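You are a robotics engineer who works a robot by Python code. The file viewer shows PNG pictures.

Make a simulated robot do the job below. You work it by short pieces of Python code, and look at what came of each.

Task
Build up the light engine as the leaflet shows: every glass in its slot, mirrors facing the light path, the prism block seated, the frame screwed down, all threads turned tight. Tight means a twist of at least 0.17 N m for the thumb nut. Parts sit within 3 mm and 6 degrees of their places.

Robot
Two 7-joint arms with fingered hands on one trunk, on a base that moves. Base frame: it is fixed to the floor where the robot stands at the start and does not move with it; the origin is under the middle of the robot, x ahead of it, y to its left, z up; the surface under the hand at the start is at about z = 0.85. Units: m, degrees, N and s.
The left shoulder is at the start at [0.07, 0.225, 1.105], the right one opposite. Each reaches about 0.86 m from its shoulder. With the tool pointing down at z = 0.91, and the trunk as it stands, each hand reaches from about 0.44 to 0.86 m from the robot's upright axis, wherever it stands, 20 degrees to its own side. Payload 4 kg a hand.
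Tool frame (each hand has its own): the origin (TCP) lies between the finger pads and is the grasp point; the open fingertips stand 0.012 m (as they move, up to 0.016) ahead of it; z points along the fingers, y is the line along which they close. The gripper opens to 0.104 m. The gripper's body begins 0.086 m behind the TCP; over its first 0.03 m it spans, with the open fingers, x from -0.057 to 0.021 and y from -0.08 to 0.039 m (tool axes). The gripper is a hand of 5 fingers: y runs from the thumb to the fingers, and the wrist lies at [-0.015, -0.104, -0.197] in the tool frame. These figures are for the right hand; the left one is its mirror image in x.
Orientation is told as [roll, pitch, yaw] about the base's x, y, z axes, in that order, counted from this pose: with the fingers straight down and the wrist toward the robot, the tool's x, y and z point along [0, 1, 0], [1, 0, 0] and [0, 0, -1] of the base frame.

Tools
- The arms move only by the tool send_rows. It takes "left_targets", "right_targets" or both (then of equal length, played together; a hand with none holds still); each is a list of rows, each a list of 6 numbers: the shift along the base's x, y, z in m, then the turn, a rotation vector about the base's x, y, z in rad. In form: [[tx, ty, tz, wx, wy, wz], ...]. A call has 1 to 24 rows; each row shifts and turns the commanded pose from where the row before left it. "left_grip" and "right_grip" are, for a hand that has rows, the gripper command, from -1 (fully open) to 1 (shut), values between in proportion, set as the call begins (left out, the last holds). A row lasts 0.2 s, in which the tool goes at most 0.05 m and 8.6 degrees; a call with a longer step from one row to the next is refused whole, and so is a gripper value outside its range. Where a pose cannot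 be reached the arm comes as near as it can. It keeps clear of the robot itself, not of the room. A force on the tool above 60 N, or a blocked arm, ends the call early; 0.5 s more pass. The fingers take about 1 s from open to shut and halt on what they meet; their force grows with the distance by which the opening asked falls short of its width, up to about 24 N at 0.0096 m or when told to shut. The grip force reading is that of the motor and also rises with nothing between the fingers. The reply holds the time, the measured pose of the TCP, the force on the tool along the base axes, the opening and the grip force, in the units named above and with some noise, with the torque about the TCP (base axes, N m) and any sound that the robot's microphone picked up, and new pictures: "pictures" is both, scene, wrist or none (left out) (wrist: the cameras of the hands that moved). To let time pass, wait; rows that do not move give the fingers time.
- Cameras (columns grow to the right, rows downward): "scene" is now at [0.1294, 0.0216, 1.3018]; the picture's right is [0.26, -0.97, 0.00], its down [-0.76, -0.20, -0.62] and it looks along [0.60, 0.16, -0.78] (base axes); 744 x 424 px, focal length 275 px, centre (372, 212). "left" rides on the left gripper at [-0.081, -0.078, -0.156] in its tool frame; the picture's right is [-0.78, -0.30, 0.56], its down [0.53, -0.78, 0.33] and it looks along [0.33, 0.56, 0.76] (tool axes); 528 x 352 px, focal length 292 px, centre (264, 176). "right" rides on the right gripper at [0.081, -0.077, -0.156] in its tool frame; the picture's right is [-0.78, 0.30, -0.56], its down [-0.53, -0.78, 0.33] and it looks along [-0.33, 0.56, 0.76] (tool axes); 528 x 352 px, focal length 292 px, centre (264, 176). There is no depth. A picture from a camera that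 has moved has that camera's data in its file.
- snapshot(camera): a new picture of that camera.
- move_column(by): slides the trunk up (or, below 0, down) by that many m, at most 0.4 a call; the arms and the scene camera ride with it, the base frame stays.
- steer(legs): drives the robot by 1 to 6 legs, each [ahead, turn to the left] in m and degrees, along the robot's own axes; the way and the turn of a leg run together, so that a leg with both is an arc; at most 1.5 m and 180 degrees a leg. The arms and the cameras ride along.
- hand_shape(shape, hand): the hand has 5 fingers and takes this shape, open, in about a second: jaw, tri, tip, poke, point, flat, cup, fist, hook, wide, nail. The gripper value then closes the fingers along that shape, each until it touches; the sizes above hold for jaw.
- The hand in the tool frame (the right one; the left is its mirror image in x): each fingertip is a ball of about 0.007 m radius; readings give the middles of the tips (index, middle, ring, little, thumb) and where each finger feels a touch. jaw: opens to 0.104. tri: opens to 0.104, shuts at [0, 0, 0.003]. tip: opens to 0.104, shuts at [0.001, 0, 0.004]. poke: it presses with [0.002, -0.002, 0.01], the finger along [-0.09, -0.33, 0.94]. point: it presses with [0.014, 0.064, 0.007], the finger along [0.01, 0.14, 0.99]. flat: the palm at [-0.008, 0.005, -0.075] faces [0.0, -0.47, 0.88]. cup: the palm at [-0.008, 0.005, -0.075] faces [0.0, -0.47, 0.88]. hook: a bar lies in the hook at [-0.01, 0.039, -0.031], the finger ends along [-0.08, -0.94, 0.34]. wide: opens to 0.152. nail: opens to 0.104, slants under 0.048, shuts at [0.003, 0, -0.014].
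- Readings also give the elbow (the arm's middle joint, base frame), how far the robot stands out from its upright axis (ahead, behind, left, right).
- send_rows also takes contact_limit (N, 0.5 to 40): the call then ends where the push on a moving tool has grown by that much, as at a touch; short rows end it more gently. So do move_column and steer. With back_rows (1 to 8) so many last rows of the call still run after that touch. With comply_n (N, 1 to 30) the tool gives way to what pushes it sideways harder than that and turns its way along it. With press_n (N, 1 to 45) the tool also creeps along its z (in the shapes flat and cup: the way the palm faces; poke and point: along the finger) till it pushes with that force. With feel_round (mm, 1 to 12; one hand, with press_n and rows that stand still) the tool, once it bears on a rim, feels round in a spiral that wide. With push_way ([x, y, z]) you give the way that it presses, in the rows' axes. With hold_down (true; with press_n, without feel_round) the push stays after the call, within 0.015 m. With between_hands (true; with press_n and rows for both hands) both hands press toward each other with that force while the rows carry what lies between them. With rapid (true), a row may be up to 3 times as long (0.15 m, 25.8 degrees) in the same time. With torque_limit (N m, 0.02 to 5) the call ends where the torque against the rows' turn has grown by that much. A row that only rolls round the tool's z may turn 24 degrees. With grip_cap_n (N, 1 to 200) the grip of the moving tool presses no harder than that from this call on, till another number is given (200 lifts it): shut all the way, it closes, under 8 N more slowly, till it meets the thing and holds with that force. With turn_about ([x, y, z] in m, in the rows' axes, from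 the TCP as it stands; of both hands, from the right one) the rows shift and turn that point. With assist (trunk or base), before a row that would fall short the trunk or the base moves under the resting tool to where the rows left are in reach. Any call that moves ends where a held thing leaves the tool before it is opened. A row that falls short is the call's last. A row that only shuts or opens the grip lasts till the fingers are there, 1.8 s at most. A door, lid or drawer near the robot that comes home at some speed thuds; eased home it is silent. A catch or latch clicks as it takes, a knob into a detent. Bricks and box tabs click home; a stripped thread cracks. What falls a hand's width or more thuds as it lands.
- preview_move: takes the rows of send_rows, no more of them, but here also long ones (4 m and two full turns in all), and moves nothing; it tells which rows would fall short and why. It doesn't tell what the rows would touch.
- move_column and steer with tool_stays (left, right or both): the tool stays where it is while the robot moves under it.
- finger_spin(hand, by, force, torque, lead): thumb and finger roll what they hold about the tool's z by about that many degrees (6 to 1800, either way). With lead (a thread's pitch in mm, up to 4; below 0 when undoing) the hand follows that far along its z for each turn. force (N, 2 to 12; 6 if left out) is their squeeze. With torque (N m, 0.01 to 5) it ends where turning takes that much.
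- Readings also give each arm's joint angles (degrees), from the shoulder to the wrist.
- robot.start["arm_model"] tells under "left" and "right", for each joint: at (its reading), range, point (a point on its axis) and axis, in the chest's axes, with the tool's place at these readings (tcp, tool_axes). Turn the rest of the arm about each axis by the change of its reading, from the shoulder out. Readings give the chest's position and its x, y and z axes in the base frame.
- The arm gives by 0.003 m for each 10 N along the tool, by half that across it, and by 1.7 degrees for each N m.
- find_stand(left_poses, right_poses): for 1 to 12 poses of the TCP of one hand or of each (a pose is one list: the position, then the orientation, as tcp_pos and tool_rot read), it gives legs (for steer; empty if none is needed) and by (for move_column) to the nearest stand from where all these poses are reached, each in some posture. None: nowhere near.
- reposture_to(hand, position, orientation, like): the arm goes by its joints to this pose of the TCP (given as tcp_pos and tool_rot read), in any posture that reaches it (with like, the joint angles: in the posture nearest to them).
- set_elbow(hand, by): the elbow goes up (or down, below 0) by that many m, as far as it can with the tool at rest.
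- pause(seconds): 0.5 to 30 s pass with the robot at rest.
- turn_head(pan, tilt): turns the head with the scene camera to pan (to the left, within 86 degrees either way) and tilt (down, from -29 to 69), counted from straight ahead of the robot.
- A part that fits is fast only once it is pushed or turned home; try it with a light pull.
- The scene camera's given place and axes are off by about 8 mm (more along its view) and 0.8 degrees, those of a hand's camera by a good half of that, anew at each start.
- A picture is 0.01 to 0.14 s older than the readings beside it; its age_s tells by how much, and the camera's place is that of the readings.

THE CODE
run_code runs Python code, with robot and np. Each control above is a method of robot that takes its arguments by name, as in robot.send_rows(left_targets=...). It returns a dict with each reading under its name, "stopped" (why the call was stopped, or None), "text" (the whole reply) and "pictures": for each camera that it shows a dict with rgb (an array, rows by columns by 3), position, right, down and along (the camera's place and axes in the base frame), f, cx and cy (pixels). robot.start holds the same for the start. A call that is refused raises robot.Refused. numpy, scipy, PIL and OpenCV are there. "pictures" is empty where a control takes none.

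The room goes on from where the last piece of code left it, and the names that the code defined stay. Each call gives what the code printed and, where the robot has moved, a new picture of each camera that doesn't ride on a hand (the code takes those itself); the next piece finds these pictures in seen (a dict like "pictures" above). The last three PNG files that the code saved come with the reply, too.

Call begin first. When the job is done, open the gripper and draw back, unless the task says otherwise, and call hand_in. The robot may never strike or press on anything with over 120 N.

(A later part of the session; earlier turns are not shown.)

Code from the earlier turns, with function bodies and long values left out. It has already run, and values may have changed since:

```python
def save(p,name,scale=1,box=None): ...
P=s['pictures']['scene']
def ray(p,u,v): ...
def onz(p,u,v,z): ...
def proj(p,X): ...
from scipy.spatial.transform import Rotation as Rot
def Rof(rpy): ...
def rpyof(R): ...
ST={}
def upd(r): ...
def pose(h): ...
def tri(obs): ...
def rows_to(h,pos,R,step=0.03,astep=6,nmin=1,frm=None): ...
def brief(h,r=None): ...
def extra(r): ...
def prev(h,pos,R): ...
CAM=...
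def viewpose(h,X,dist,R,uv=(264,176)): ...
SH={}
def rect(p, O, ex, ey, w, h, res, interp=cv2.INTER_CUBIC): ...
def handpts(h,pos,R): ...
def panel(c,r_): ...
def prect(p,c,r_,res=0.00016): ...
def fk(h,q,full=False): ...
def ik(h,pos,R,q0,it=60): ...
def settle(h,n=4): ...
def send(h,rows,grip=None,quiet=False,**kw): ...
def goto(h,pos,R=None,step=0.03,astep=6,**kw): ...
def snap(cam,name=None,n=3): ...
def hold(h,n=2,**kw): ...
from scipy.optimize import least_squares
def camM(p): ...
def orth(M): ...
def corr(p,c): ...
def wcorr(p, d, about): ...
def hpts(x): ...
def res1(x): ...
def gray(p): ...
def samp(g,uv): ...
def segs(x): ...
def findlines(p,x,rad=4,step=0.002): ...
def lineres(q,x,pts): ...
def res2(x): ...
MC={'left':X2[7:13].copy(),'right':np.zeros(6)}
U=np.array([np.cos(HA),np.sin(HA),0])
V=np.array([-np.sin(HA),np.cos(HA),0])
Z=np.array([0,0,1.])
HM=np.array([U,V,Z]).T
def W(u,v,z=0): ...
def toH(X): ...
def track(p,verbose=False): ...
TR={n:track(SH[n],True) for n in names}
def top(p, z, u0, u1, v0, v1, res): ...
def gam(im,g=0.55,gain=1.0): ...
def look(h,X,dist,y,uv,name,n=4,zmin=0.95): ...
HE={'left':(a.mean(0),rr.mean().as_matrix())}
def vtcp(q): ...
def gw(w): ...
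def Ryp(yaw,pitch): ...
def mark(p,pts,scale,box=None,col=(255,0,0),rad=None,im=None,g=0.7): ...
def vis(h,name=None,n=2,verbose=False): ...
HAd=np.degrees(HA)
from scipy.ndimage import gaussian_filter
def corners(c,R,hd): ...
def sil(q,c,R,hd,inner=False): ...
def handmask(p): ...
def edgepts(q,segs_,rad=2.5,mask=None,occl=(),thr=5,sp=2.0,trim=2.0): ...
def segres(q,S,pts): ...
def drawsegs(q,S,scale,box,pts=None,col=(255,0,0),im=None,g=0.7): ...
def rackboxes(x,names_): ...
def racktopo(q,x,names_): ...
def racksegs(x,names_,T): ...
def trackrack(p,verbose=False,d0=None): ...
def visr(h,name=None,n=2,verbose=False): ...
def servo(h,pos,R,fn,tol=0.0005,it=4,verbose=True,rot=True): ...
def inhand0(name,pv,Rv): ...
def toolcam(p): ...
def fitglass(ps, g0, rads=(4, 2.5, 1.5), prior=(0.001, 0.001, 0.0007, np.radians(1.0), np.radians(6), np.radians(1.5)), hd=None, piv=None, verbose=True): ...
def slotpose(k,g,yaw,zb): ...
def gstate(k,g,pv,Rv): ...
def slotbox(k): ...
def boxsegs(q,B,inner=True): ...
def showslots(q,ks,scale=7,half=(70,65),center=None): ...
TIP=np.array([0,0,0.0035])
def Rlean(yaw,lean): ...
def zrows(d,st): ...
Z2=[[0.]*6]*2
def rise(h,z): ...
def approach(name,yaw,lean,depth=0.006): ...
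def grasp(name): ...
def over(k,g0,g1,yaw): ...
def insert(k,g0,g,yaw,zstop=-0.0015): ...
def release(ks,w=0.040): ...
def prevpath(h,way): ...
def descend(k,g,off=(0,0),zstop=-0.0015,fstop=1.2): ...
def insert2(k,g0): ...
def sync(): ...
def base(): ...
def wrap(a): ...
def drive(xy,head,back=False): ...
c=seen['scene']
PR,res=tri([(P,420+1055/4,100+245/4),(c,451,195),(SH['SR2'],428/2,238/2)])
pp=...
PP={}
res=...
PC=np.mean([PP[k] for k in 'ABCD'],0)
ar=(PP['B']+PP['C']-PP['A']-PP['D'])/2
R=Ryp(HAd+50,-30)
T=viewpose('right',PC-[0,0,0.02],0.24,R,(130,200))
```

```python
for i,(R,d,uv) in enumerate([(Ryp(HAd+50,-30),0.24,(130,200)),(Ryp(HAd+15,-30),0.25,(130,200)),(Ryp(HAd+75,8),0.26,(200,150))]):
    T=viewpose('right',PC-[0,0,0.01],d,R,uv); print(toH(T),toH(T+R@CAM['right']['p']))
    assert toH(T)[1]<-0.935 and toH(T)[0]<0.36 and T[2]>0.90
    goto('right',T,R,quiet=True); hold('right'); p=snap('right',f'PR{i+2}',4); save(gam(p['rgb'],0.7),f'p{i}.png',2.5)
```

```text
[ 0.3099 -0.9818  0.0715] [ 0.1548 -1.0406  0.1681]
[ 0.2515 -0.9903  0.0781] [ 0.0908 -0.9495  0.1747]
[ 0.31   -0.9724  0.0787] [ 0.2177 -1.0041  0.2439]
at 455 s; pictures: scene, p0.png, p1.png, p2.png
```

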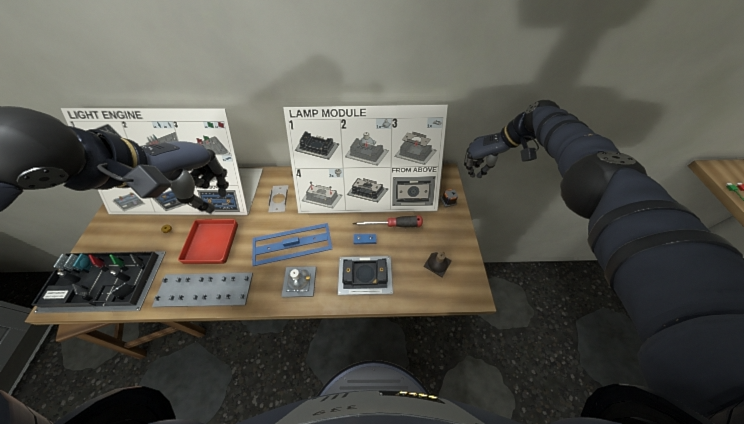

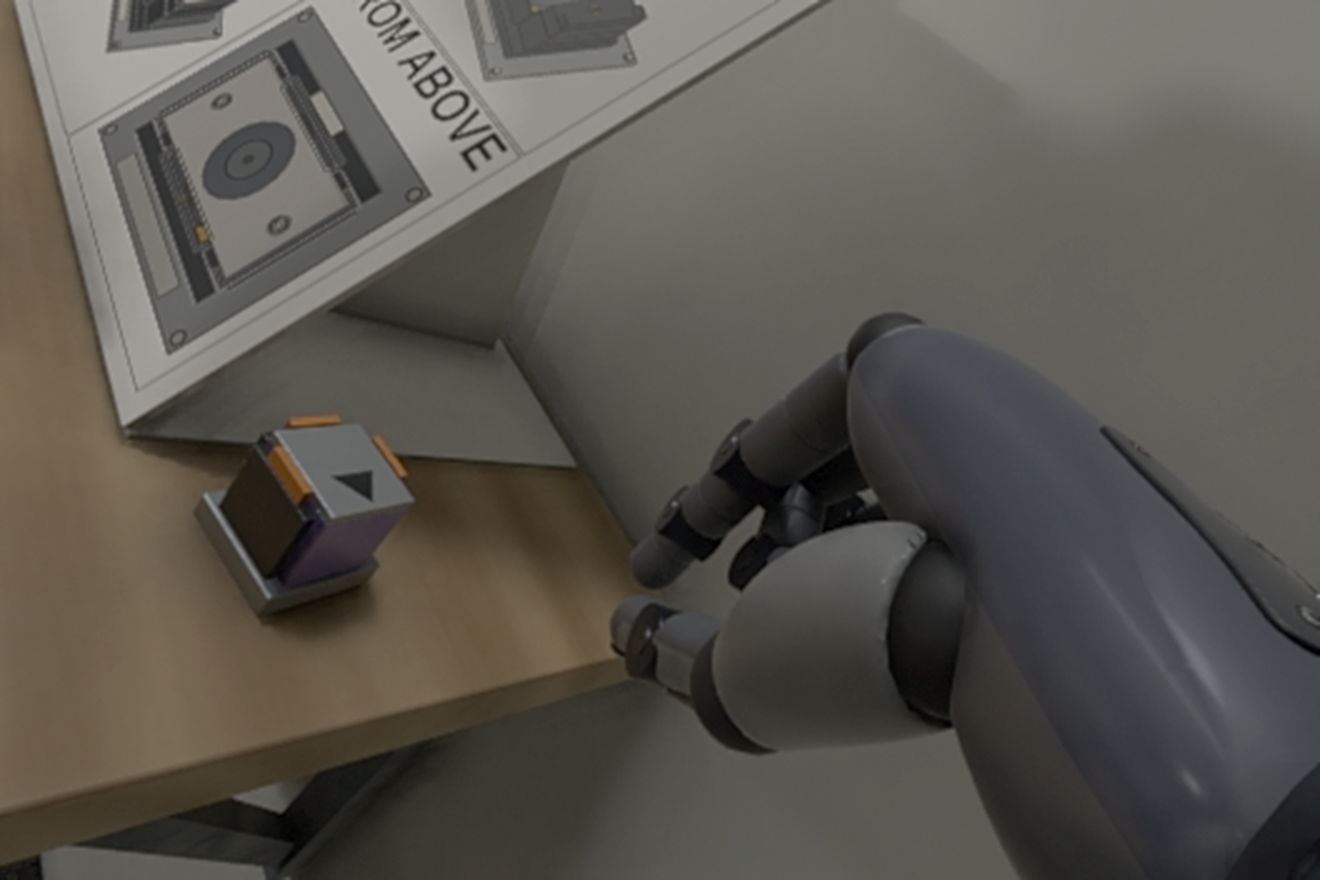

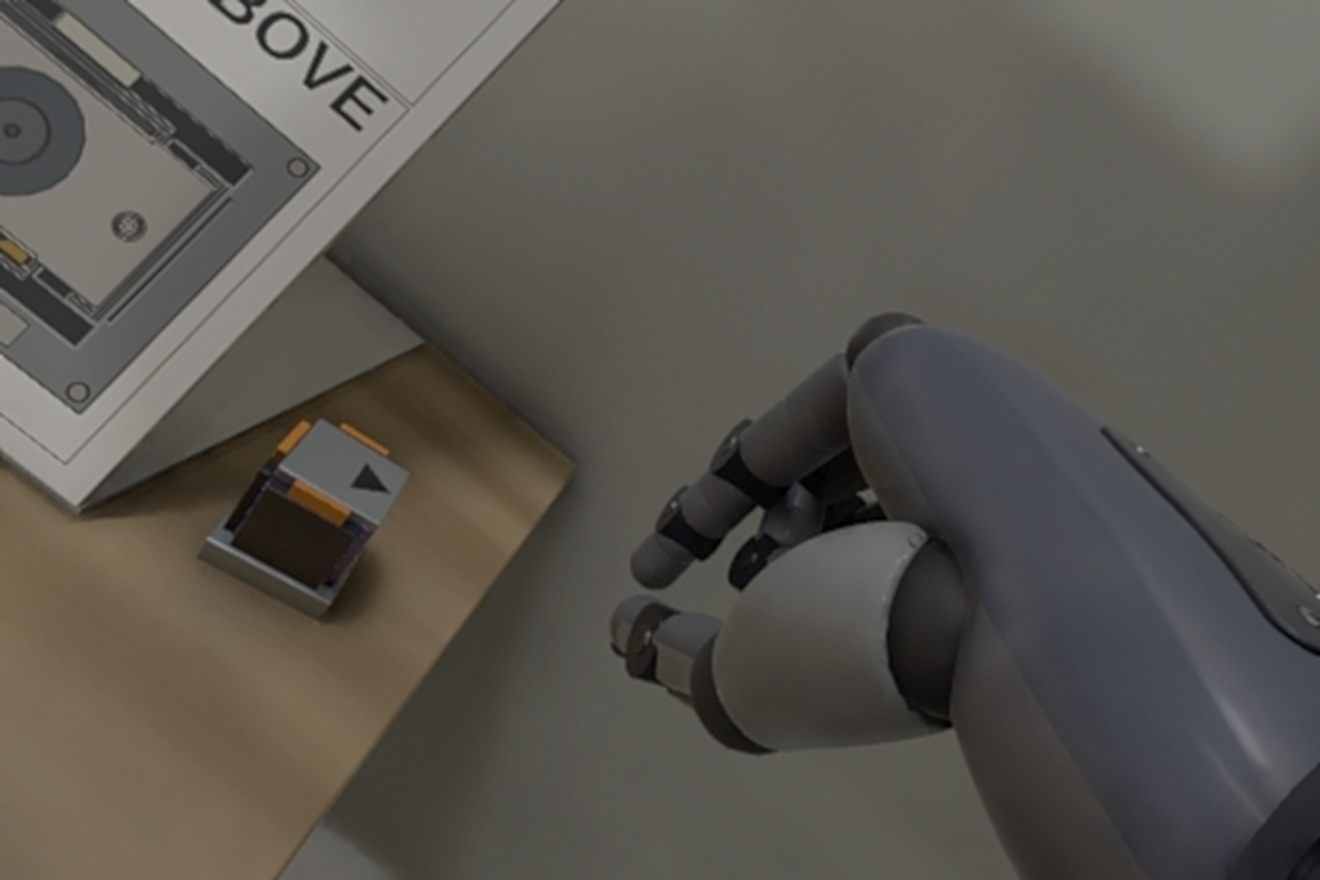

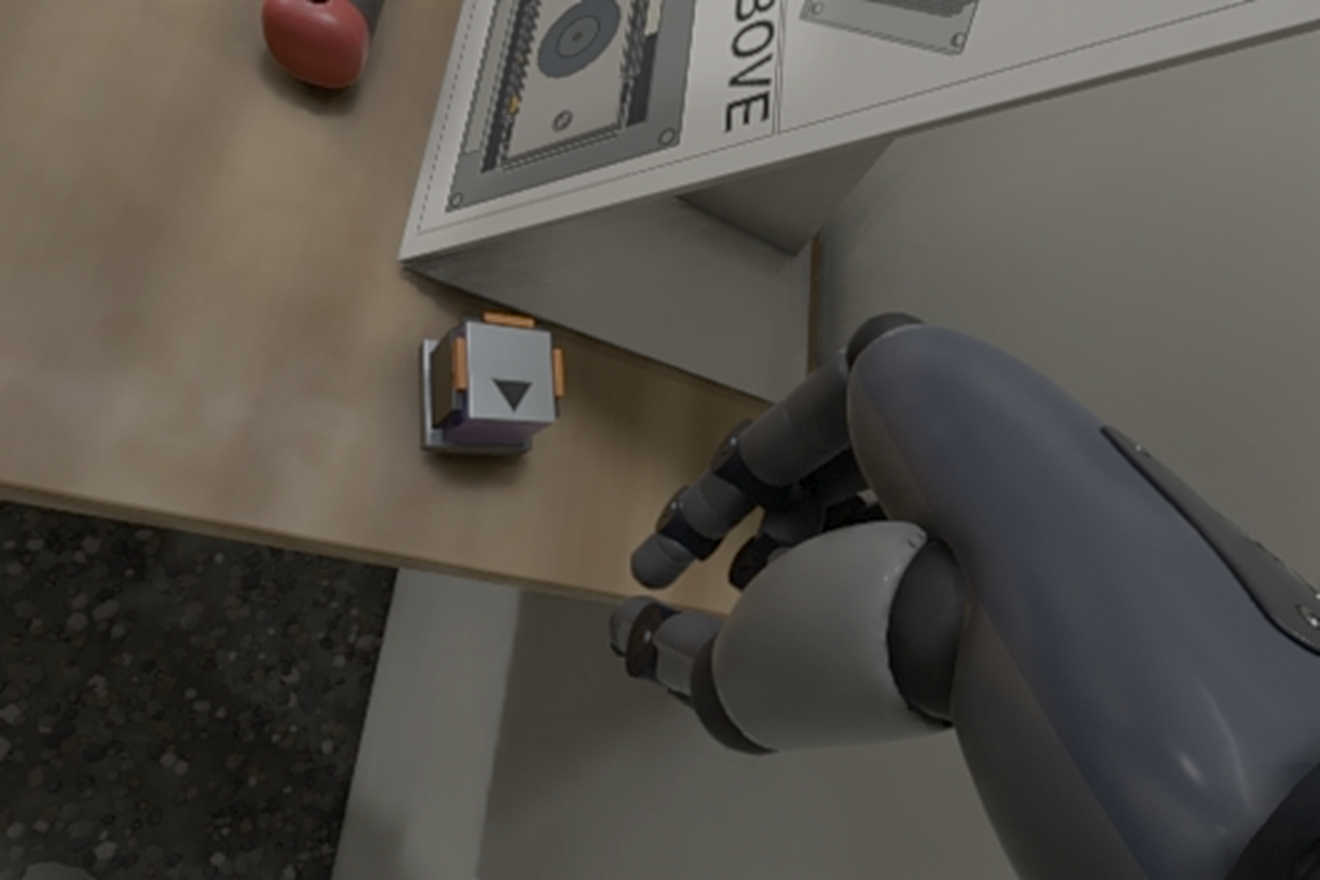

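```python
PO={'PR0':dict(A=(320,402),B=(413,435),C=(391,512),D=(288,483),bD=(252,514),bC=(370,541),c1=(209,201),c2=(97,430),sc=(69,278),foot=(433,163),tab=(608,286),leaf=(139,512)),
'PR1':dict(A=(371,386),B=(416,466),C=(339,503),D=(285,417),bD=(253,441),bC=(305,534),c1=(396,170),c2=(214,295),sc=(283,180),foot=(631,334),leaf=(185,375)),
'PR2':dict(A=(357,423),B=(415,501),C=(333,519),D=(274,432),bD=(203,494),bC=(268,601),bB=(379,560),c1=(414,194),c2=(179,339),sc=(279,225),foot=(577,467),leaf=(123,429)),
'PR3':dict(A=(322,419),B=(409,472),C=(378,524),D=(279,467),bD=(207,539),bC=(330,602),c1=(297,168),c2=(78,392),sc=(128,226),foot=(425,343),leaf=(76,507),tab=(575,464)),
'PR4':dict(A=(550,331),B=(556,420),C=(468,419),D=(466,321),bD=(424,341),bC=(426,446),bB=(532,445),c1=(667,136),c2=(456,201),sc=(562,120),leaf=(399,259))}
keys=sorted({k for o in PO.values() for k in o}); vs=list(PO)
P0=np.array([tri([(SH[n],o[k][0]/2.5,o[k][1]/2.5) for n,o in PO.items() if k in o])[0] for k in keys])
def f(x):
    c=x[:6]; Pts=x[6:6+3*len(keys)].reshape(-1,3); out=list(c[:3]/0.005)+list(c[3:]/0.008)
    for j,n in enumerate(vs):
        d=x[6+3*len(keys)+6*j:][:6]; q=wcorr(corr(SH[n],c),d,SH[n]['tcp']); out+=list(d[:3]/0.0008)+list(d[3:]/np.radians(0.07))
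        for X,k in zip(Pts,keys):
            if k in PO[n]: out+=list((proj(q,X)-np.array(PO[n][k])/2.5)/0.4)
    t,Rc=HE['right']; q=corr(dict(SH['PR0'],position=t,right=Rc[:,0],down=Rc[:,1],along=Rc[:,2]),c)
    out+=list((proj(q,np.array([0.0003,0.0085,0.0037]))+[1,-1.2]-np.array([657,563])/2.5)/1.0)
    out+=[(Pts[keys.index('tab')][2]-0.85)/0.001]
    return np.array(out)
s=least_squares(f,np.r_[np.zeros(6),P0.ravel(),np.zeros(6*len(vs))],x_scale=0.001,loss='soft_l1')
print(np.std(s.fun),s.fun[-3:],s.x[:3]*1000,np.degrees(s.x[3:6]),HE['right'][1]@s.x[:3]*1000); print((s.x[-30:].reshape(5,6)*1000).round(1))
PP=dict(zip(keys,s.x[6:6+3*len(keys)].reshape(-1,3)))
for k in keys: print(k,(toH(PP[k])*1000).round(1))
MC['right']=s.x[:6].copy()
for j,n in enumerate(vs): TR[n]=wcorr(corr(SH[n],MC['right']),s.x[6+3*len(keys)+6*j:][:6],SH[n]['tcp'])
PC=np.mean([PP[k] for k in 'ABCD'],0); ar=(PP['B']+PP['C']-PP['A']-PP['D'])/2; sd=(PP['A']+PP['B']-PP['C']-PP['D'])/2
print(toH(PC),np.linalg.norm(ar),np.linalg.norm(sd),np.degrees(np.arctan2(ar@V,ar@U)),np.degrees(np.arctan2(sd@V,sd@U)),np.linalg.norm(PP['bD']-PP['bC']),np.linalg.norm(PP['bB']-PP['bC']))
save(gam(SH['PR3']['rgb'],0.55),'a.png',9,(70,155,175,260))
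```

```text
0.9862056348575716 [-0.3106 -0.4104  0.7153] [ 1.0419 -5.664   1.927 ] [-0.5489 -0.3282  0.0461] [ 1.5784  5.7791 -0.9953]
[[ 0.8 -0.5  0.5 -0.  -0.2 -0.1]
 [ 0.4 -0.3  0.3 -0.2 -0.2  0.2]
 [-1.2  0.9 -0.3 -0.3 -0.2  0.5]
 [-2.1 -0.2 -1.1  0.2  0.5 -0.3]
 [ 0.6  0.3 -0.1  0.2  0.2 -0.4]]
A [ 283.8 -884.9   29.6]
B [ 291.1 -914.9   29. ]
C [ 263.5 -921.5   28.9]
D [ 256.  -891.3   29.4]
bB [ 295.1 -915.    -0.5]
bC [ 259.  -924.4   -2.1]
bD [ 250.9 -887.1   -2.7]
c1 [ 289.4 -840.4   86.6]
c2 [ 248.1 -840.1   14.2]
foot [ 430.  -861.7   -7.8]
leaf [ 236.9 -859.3   -6.4]
sc [ 269.  -819.8   50.4]
tab [ 435.7 -960.1   -9.3]
[ 0.2736 -0.9031  0.0292] 0.03103591289073538 0.02840980038532835 -76.22276260971681 13.234345959692032 0.03819258835262476 0.03738202835798595
at 455 s; pictures: a.png
```

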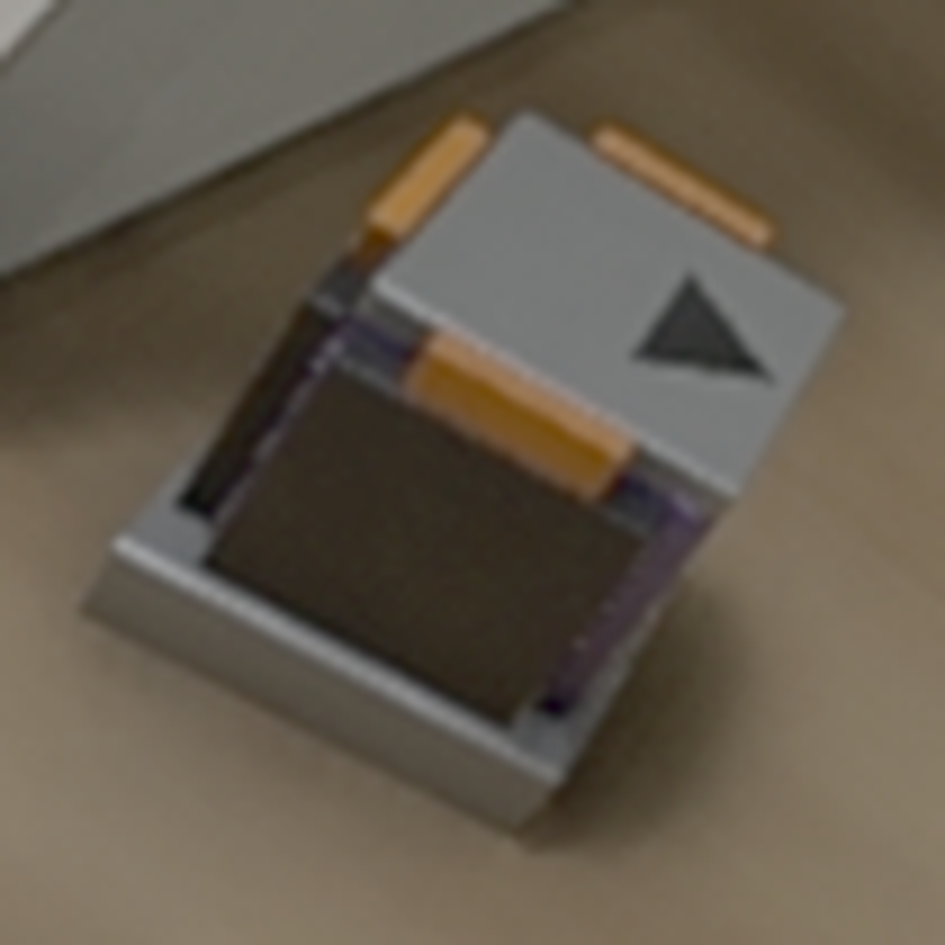

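```python
goto('right',W(0.15,-0.97,0.2),[0,0,HAd+13],quiet=True)
N2=np.array([0.8116,-0.0243,0.86]); print(toH(N2))
print(ST['chest position'])
views=[(Ryp(HAd-20,-15),0.33,(400,170)),(Ryp(HAd+5,-25),0.29,(400,170))]
for R,d,uv in views:
    T=viewpose('left',N2,d,R,uv); print(toH(T),toH(T+R@CAM['left']['p']),toH(handpts('left',T,R)).max(0))
prevpath('left',[(viewpose('left',N2,d,R,uv),R) for R,d,uv in views]);
```

```text
[ 0.3991 -0.4151 -0.    ]
[0.093, -0.3728, 1.348]
[ 0.3481 -0.2963  0.1283] [ 0.2117 -0.3328  0.2588] [ 0.423  -0.2618  0.2591]
[ 0.3117 -0.3298  0.0844] [ 0.1826 -0.4224  0.1928] [ 0.3724 -0.268   0.1932]
5 every row is in reach
left fingertips at the last pose, as now bent (base frame): [[0.728, 0.052, 0.949], [0.688, 0.052, 0.986], [0.678, 0.066, 0.993], [0.672, 0.076, 0.998], [0.699, 0.045, 0.936]]
at 458 s; pictures: scene
```

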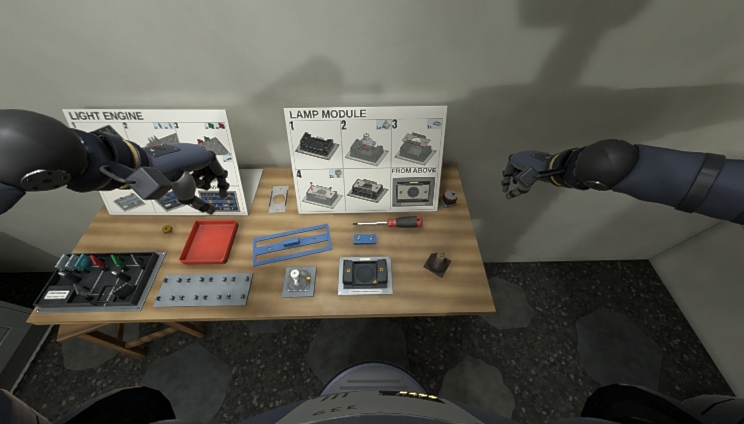

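```python
R=Ryp(HAd,-20)
goto('left',W(0.15,-0.372,0.2),R,quiet=True)
goto('left',W(0.26,-0.372,0.12),R,quiet=True); hold('left'); p=snap('left','N0',4); save(gam(p['rgb'],0.7),'a.png',2.5); brief('left')
goto('left',W(0.33,-0.372,0.07),R,step=0.015,quiet=True,contact_limit=5); hold('left'); p=snap('left','N1',4); save(gam(p['rgb'],0.7),'b.png',2.5); brief('left')
print(ST['left_joint angles'],ST['chest position'])
```

```text
left t=461.2 p=[ 0.6674 -0.0019  0.9811] rot=[-0.1, -20.0, 8.0] F=[0.1, 0.8, 0.3] T=[0.01, 0.04, 0.02] w=0.0179 gf=0.1
left t=465.7 p=[0.7371 0.0085 0.9305] rot=[-0.1, -20.0, 8.0] F=[0.3, 0.7, -0.6] T=[-0.03, 0.01, 0.01] w=0.0179 gf=0.0
[50.9, 45.0, -75.5, 75.7, 7.8, -31.4, 73.6] [0.0932, -0.3736, 1.3453]
at 466 s; pictures: scene, a.png, b.png
```

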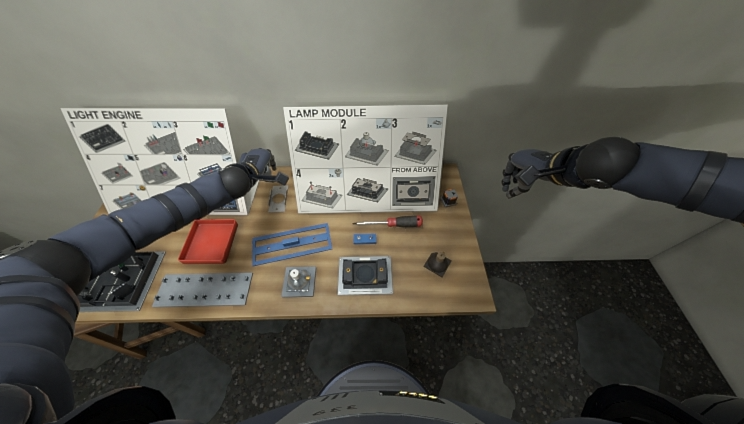

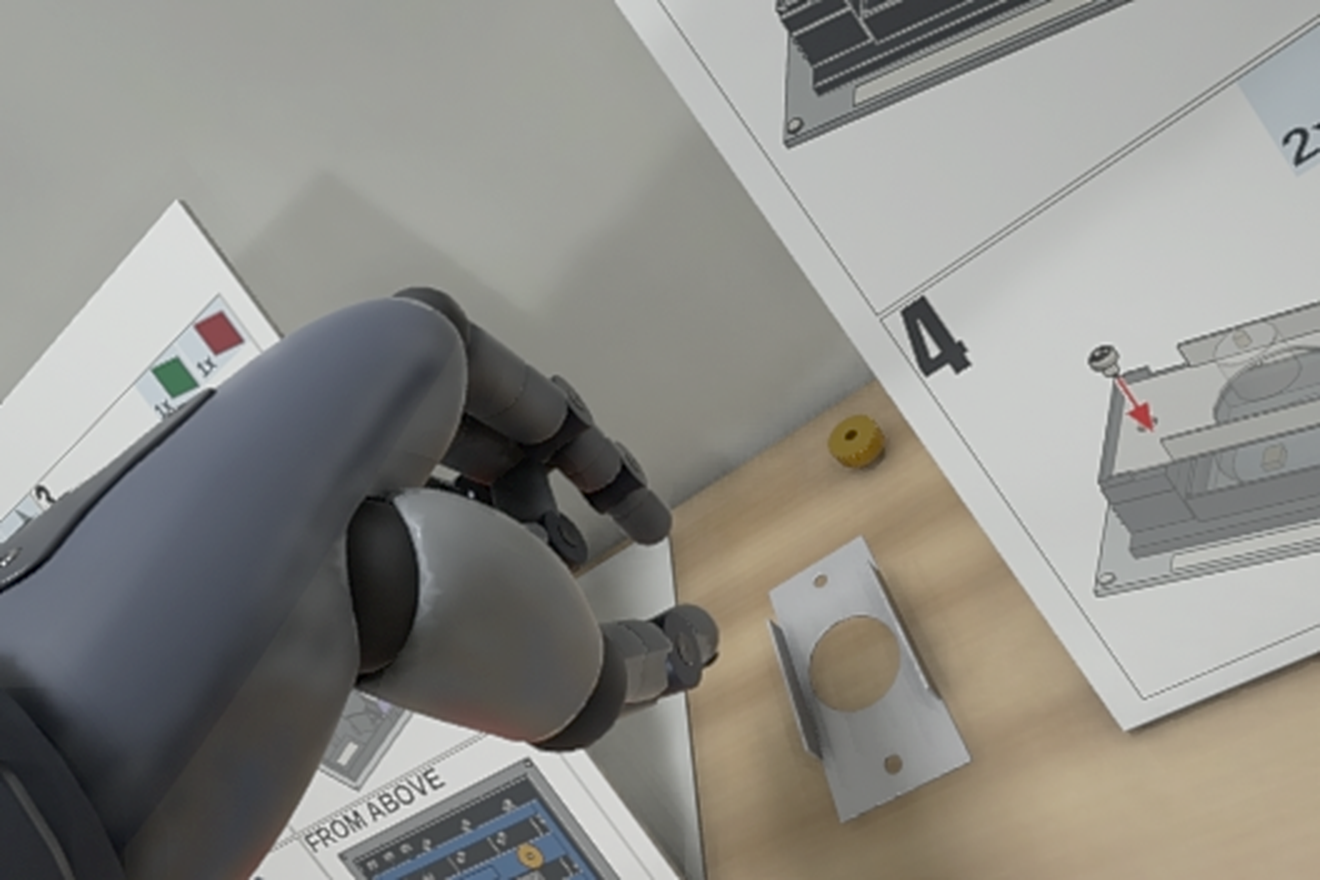

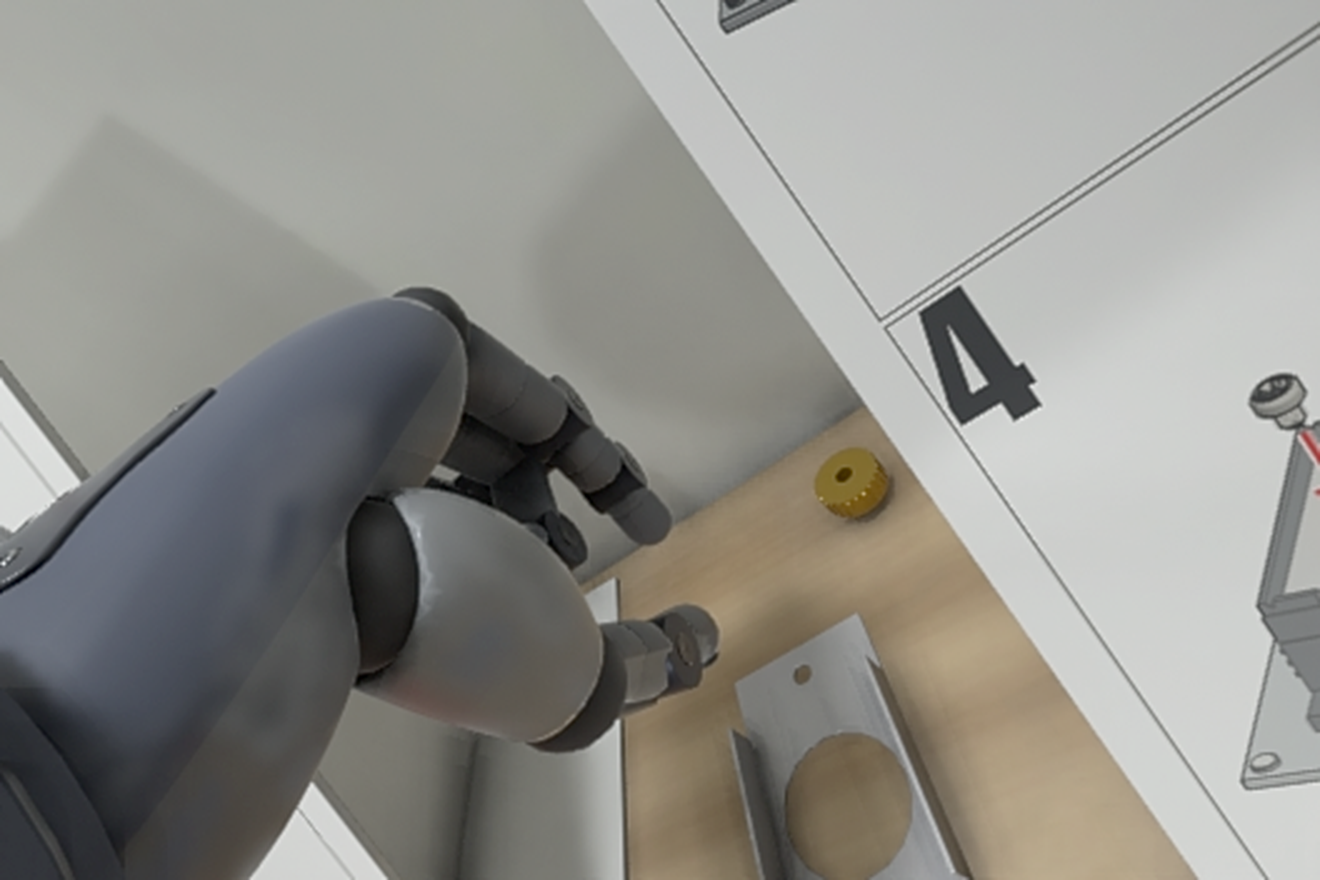

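```python
X,res=tri([(TR['H9'],1031/2.5,39/2.5),(TR['H-36'],752/2.5,189/2.5),(TR['H-81'],626/2.5,416/2.5),(TR['h1'],1018/2.5,294/2.5),(TR['R3'],713/2.5,756/2.5)]); print('nut1 hole',toH(X)*1000,res); N1=X
for n in('N0','N1'): TR[n]=corr(SH[n],MC['left'])
for n,uv in(('N0',(851,436)),('N1',(844,474)),('R1',(429,255))): print(n,toH(onz(TR[n],uv[0]/2.5,uv[1]/2.5,N1[2]))*1000)
print('back edge',toH(onz(TR['N1'],860/2.5,405/2.5,0.85)),toH(onz(TR['N1'],680/2.5,520/2.5,0.85)))
print('leaf corner',toH(onz(TR['N0'],1125/2.5,730/2.5,0.852)),'left leaf foot',toH(onz(TR['N1'],620/2.5,578/2.5,0.852)),toH(onz(TR['N1'],627/2.5,870/2.5,0.852)))
print('grid corner',tri([(TR['N0'],880/2.5,317/2.5),(TR['N1'],883/2.5,324/2.5)]))
print('plate',[toH(onz(TR['N0'],u/2.5,v/2.5,0.852)).round(3) for u,v in[(862,537),(769,593),(970,761),(841,823)]])
ims=[rect(TR[n],N1+0.02*U+0.02*V,-V,-U,0.04,0.04,0.0001) for n in('R3','h1','H-36')]
save(gam(np.hstack(ims),0.7),'a.png')
save(gam(SH['S1']['rgb'],0.6),'b.png',14,(140,287,185,330))
```

```text
nut1 hole [186.3295 -68.0944   6.2013] [array([ 0.2, -0. ]), array([-0.1,  0.2]), array([-0.5, -0. ]), array([-0. ,  0.1]), array([ 0.4, -0.1])]
N0 [ 392.8281 -411.4004    6.2013]
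N1 [ 393.9346 -409.3356    6.2013]
R1 [ 392.706  -409.9675    6.2013]
back edge [ 0.4401 -0.423  -0.01  ] [ 0.4399 -0.3295 -0.01  ]
leaf corner [ 0.2383 -0.4429 -0.008 ] left leaf foot [ 0.426  -0.2947 -0.008 ] [ 0.3053 -0.2903 -0.008 ]
grid corner (array([ 0.6916, -0.0779,  0.9992]), [array([-2.2,  0.9]), array([ 4.5, -1.8])])
plate [array([ 0.35 , -0.394, -0.008]), array([ 0.348, -0.345, -0.008]), array([ 0.247, -0.398, -0.008]), array([ 0.245, -0.349, -0.008])]
at 466 s; pictures: a.png, b.png
```

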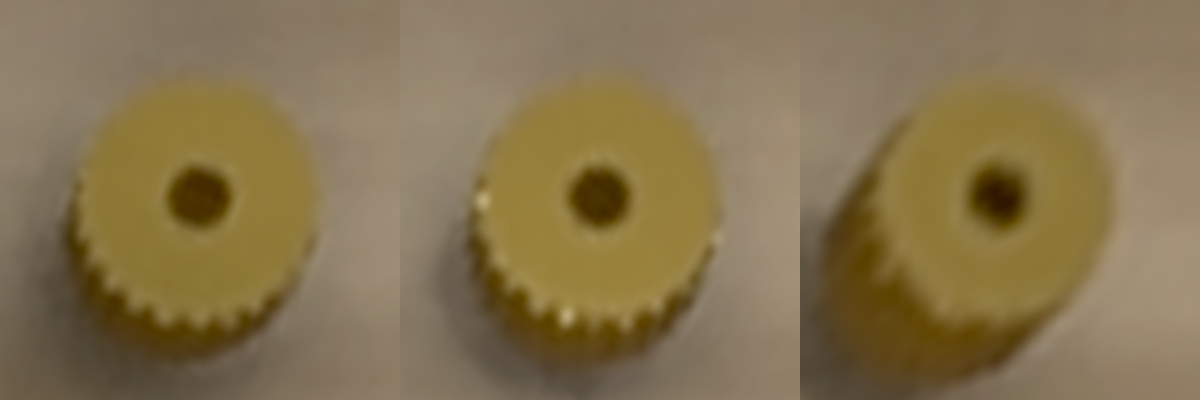

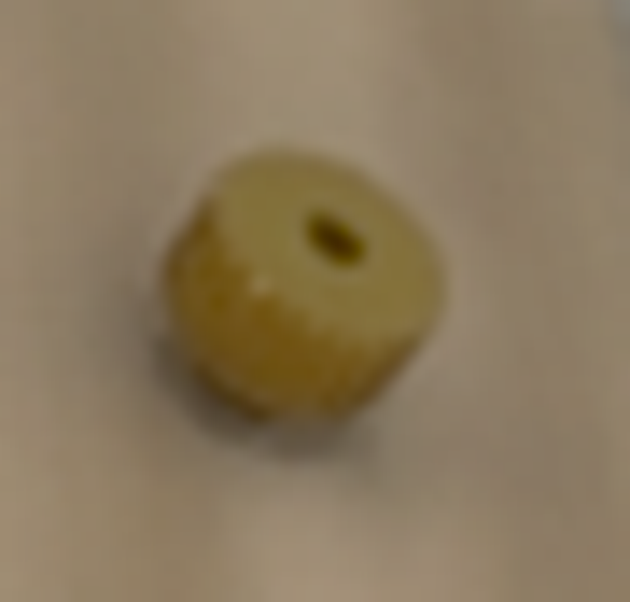

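```python
r=upd(robot.move_column(by=-0.12,tool_stays='both')); extra(r); print(r['stopped']); sync(); brief('left')
N2=W(0.3935,-0.410,0.0062)
Rn=Ryp(HAd-25,-5); Tn=N2-[0,0,0.0042]-Rn@TIP
prevpath('left',[(W(0.33,-0.385,0.06),Rn),(Tn+[0,0,0.035]-0.01*U,Rn),(Tn,Rn)])
r=goto('left',W(0.33,-0.385,0.06),Rn,step=0.015,astep=4,grip=gw(0.033),contact_limit=4)
r=goto('left',Tn+[0,0,0.03]-0.012*U,Rn,step=0.01,contact_limit=4); hold('left')
p=snap('left','N2',3); q=corr(p,MC['left']); pv,Rv=vtcp(q)
mark(q,[N2],2.5).save('a.png'); print(toH(pv),toH(Tn))
```

```text
None
left t=468.1 p=[0.7372 0.0084 0.9311] rot=[-0.1, -20.0, 8.0] F=[-0.5, 0.0, 0.5] T=[0.0, 0.01, -0.01] w=0.0179 gf=0.2
3 every row is in reach
left fingertips at the last pose, as now bent (base frame): [[0.822, -0.024, 0.863], [0.8, -0.008, 0.911], [0.801, 0.008, 0.92], [0.803, 0.019, 0.926], [0.788, -0.014, 0.86]]
   | left joints allow a turn about the tool's z of: [60.0, -130.0]
left t=470.3 p=[ 0.7397 -0.0047  0.9185] rot=[0.0, -5.2, -17.1] F=[1.1, -0.4, 0.3] T=[0.03, -0.05, -0.03] w=0.0312 gf=0.1
   | left joints allow a turn about the tool's z of: [30.0, 0.0]
left t=473.7 p=[ 0.7936 -0.0216  0.8947] rot=[0.1, -5.2, -16.9] F=[0.3, -0.1, 0.1] T=[0.01, -0.01, 0.0] w=0.0312 gf=0.0
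[ 0.3798 -0.4096  0.0343] [ 0.3932 -0.4099  0.0055]
at 474 s; pictures: scene, a.png
```

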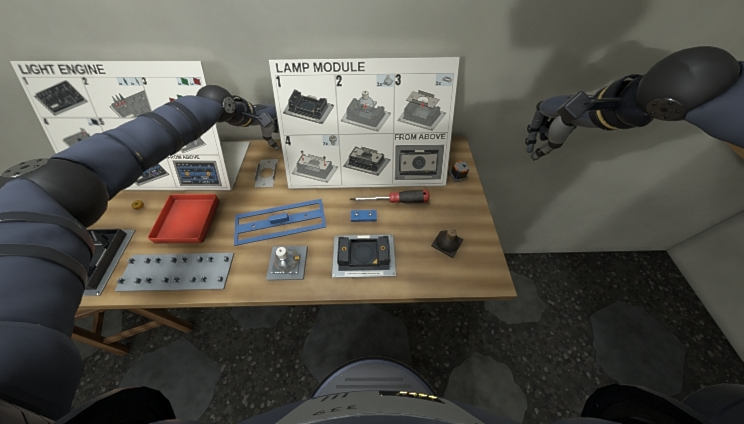

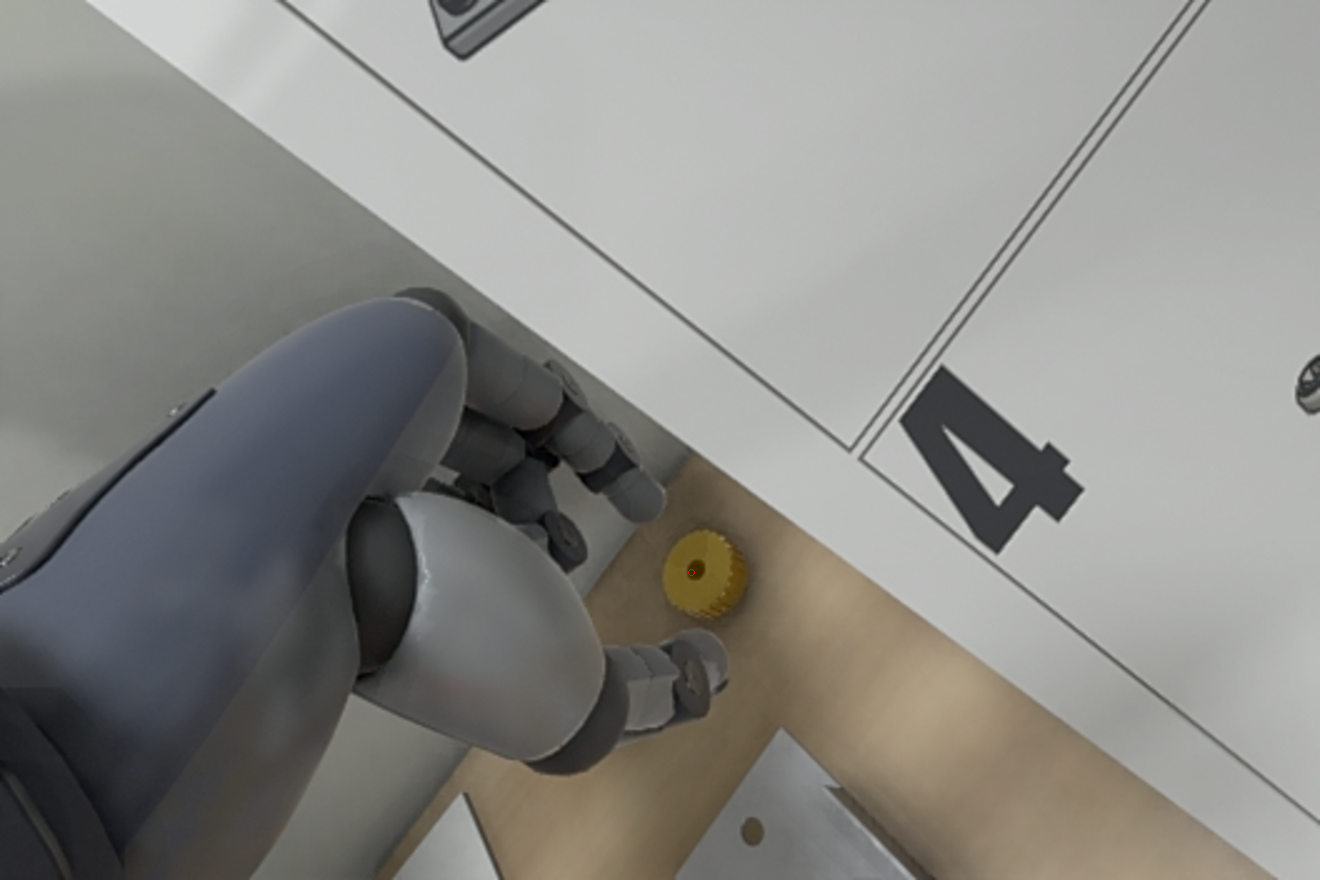

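```python
print(ST['left_joint angles'],ST['chest position'])
def hole(q,X,rad=6):
    c=proj(q,X); im=q['rgb'].astype(float).sum(2); x0,y0=int(c[0]),int(c[1])
    sub=gaussian_filter(im,1.0)[y0-rad:y0+rad+1,x0-rad:x0+rad+1]; j,i=np.unravel_index(np.argmin(sub),sub.shape); x0+=i-rad; y0+=j-rad
    for it in range(2):
        yy,xx=np.mgrid[y0-6:y0+7,x0-6:x0+7]; s=im[y0-6:y0+7,x0-6:x0+7]; rr=np.hypot(xx-x0,yy-y0)
        bg=np.median(s[(rr>4.5)&(rr<6.5)]); lo=s[rr<3].min()
        w=np.clip((bg-s)/(bg-lo)-0.15,0,0.35)*(rr<5.5); cx,cy=(w*xx).sum()/w.sum(),(w*yy).sum()/w.sum(); x0,y0=int(round(cx)),int(round(cy))
    return cx+0.5,cy+0.5
def nutrel(X,h='left',fn=None):
    p=snap(h,None,3); q=corr(p,MC[h]) if fn is None else fn(p); pv,Rv=vtcp(q); uv=hole(q,X); Y=onz(q,*uv,X[2]); return q,pv,Rv,Y
q,pv,Rv,Y=nutrel(N2); print(toH(Y)*1000)
e=(Y-[0,0,0.0042]-Rv@TIP)-pv-0.001*Rv[:,1]; print(e@HM)
r=send('left',[list(map(float,np.r_[e[:2]/3,-0.003,0,0,0]))]*3+Z2,contact_limit=3)
q,pv,Rv,Y=nutrel(Y); e=(Y-[0,0,0.0042]-Rv@TIP)-pv-0.001*Rv[:,1]; print(toH(Y)*1000,e@HM,ST['left_joint angles'])
assert not r['stopped']
r=send('left',[list(map(float,np.r_[e[:2],0,0,0,0]))]+zrows(e[2],0.004)+Z2,contact_limit=3)
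q,pv,Rv,Y=nutrel(Y); print('nut top in tool',Rv.T@(Y-pv)*1000, toH(pv))
mark(q,[Y],7,(220,170,340,300)).save('a.png')
```

```text
[73.5, 35.5, -85.5, 53.4, 88.9, -36.0, -9.9] [0.0933, -0.3723, 1.2273]
[ 392.7267 -411.3931    6.2   ]
[ 0.0117 -0.0012 -0.0289]
   | left_mean force: [0.45, 0.25, -0.41]
   | right_mean force: [-0.02, -0.2, 0.01]
   | left joints allow a turn about the tool's z of: [20.0, 0.0]
left t=475.4 p=[ 0.8055 -0.0206  0.8866] rot=[0.0, -5.3, -17.1] F=[-0.2, 0.3, -0.6] T=[0.01, 0.05, 0.01] w=0.0312 gf=0.1
[ 393.6752 -411.1968    6.2   ] [-0.0003  0.0007 -0.0212] [72.6, 31.9, -83.6, 46.7, 91.6, -36.3, -15.2]
   | left_mean force: [0.45, 0.1, 0.63]
   | left_touch: [-, -, -, -, [-0.004, -0.0279, 0.012]]
   | right_mean force: [-0.13, 0.43, 0.37]
   | left joints allow a turn about the tool's z of: [20.0, 0.0]
left t=477.4 p=[ 0.8044 -0.0212  0.8642] rot=[0.0, -5.3, -16.9] F=[-1.2, 0.6, 0.3] T=[-0.01, 0.01, -0.01] w=0.0313 gf=0.0
nut top in tool [-1.3057  1.8133 -2.4999] [ 0.3926 -0.4095  0.0035]
at 477 s; pictures: scene, a.png
```

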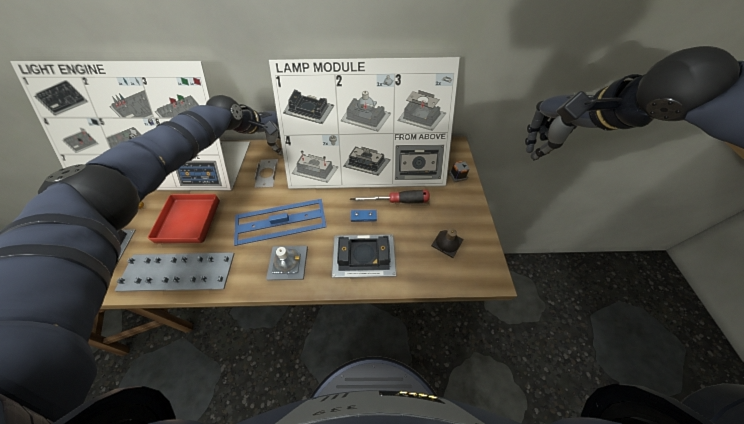

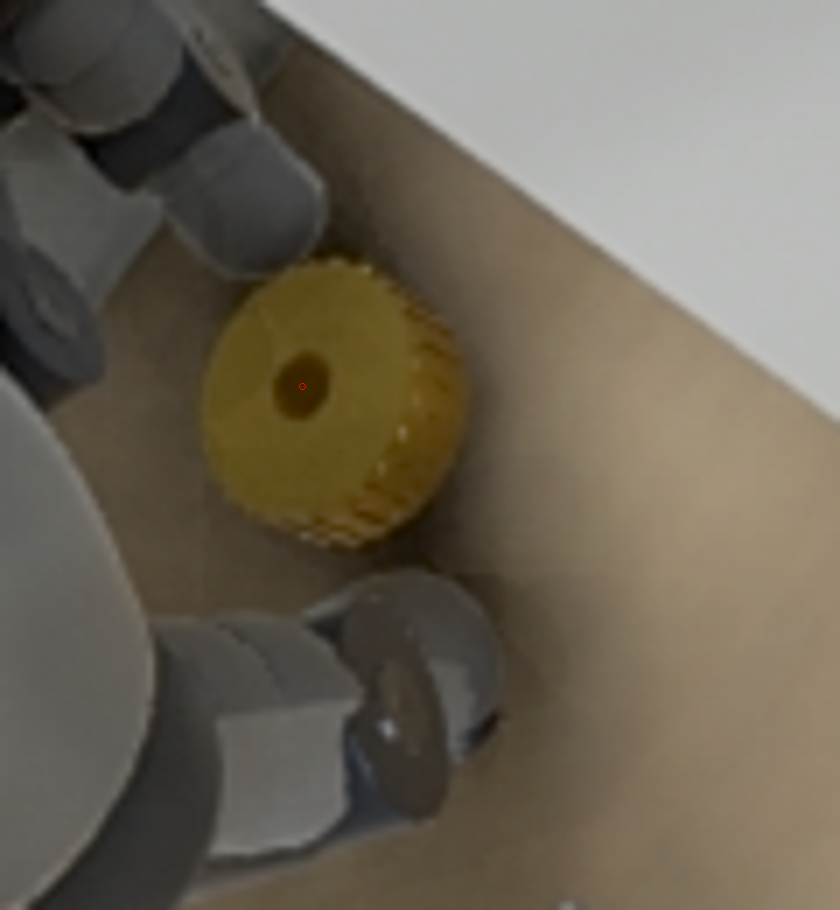

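```python
e=Rv@np.array([-0.0012,0.0012,0]); e[2]=0.0007
send('left',[list(map(float,np.r_[e,0,0,0]))]+Z2,quiet=True)
r=send('left',[[0.]*6]*6,grip=1,grip_cap_n=7)
assert 0.016<ST['left_grip_width']<0.026
r=send('left',[list(map(float,np.r_[-0.001*U+0.003*Z,0,0,0]))]*4+[list(map(float,np.r_[-0.01*U+0.005*Z+0.003*V,0,0,0]))]*4+Z2)
p=snap('left'); mark(p,[],7,(220,170,340,300)).save('a.png')
```

```text
| left_mean force: [-0.09, 0.04, 0.25]
   | left_touch: [[-0.0009, 0.0129, 0.0027], -, -, -, [0.0016, -0.0105, 0.0038]]
   | right_mean force: [0.14, -0.01, -0.06]
   | left joints allow a turn about the tool's z of: [20.0, 0.0]
left t=480.3 p=[ 0.8066 -0.0217  0.8649] rot=[0.0, -5.1, -16.9] F=[0.0, -1.3, 0.7] T=[0.0, -0.02, -0.03] w=0.0211 gf=6.9
   | left_mean force: [-0.09, -0.29, -0.53]
   | left_touch: [[-0.0013, 0.0138, 0.0022], -, -, -, [0.0016, -0.0108, 0.0027]]
   | right_mean force: [-0.04, -0.07, 0.21]
   | left joints allow a turn about the tool's z of: [50.0, 0.0]
left t=483.1 p=[ 0.7599 -0.0151  0.8979] rot=[0.1, -5.1, -17.0] F=[1.0, 0.4, -1.5] T=[0.01, 0.02, -0.01] w=0.0211 gf=7.3
at 483 s; pictures: scene, a.png
```

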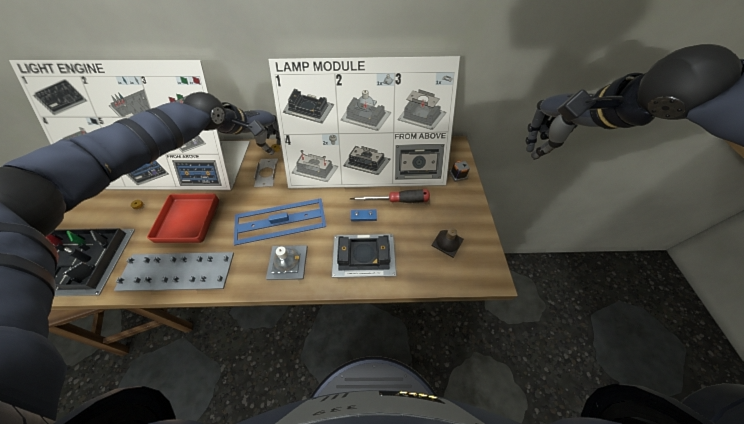

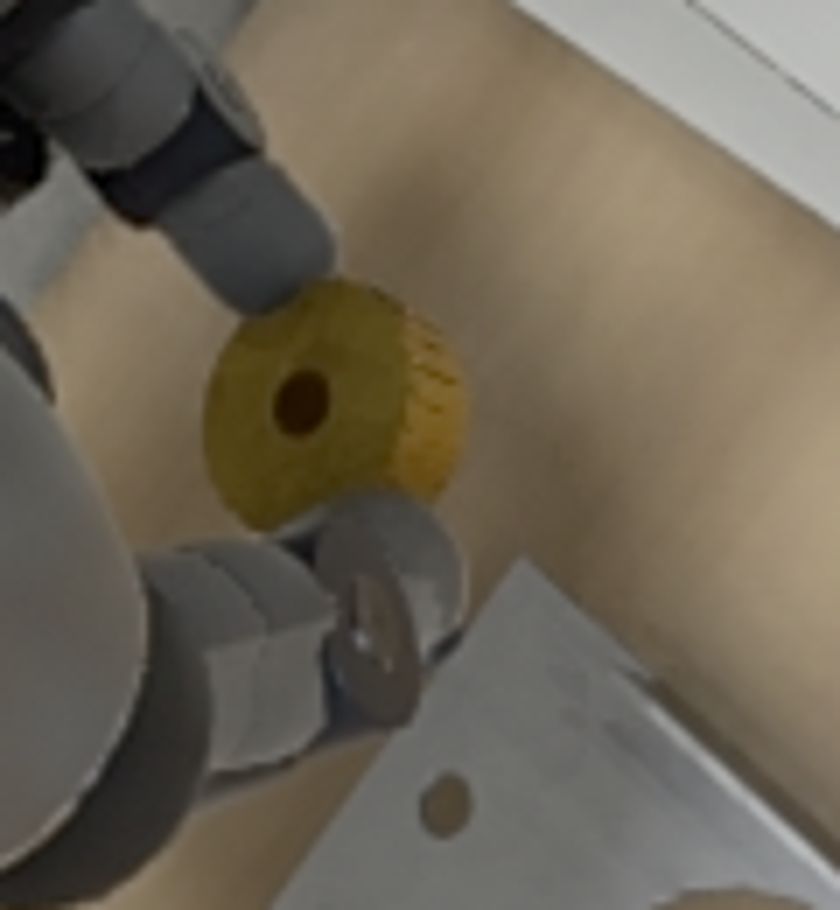

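```python
r=goto('left',W(0.25,-0.375,0.09),step=0.015,quiet=True)
r=goto('left',W(0.14,-0.36,0.14),step=0.02,quiet=True)
Rp=Ryp(HAd+5,-5)
prevpath('left',[(W(0.155,0.0,0.12),Rp),(W(0.16,0.0,0.005),Rp)])
r=goto('left',W(0.155,0.0,0.12),Rp,step=0.025)
r=goto('left',W(0.16,0.0,0.03),Rp,step=0.015,quiet=True); hold('left')
q,pv,Rv=vis('left',None,2,True); print(toH(pv),ST['left_joint angles']); save(gam(q['rgb'],0.7),'a.png',2.5)
```

```text
5 every row is in reach
left fingertips at the last pose, as now bent (base frame): [[0.534, 0.357, 0.862], [0.508, 0.359, 0.922], [0.5, 0.375, 0.93], [0.497, 0.386, 0.935], [0.501, 0.35, 0.86]]
   | left_touch: [[-0.0008, 0.0139, 0.0022], -, -, -, [0.0005, -0.0114, 0.0034]]
   | left joints allow a turn about the tool's z of: [50.0, -150.0]
left t=490.7 p=[0.5097 0.3539 0.9789] rot=[0.4, -5.2, 13.1] F=[-0.5, 0.0, -0.3] T=[0.01, -0.01, -0.05] w=0.0211 gf=7.0
track: too few line points 0
[0.1602 0.0005 0.0288] [61.4, 82.3, -85.7, 63.3, 119.4, -27.2, -30.7]
at 493 s; pictures: scene, a.png
```

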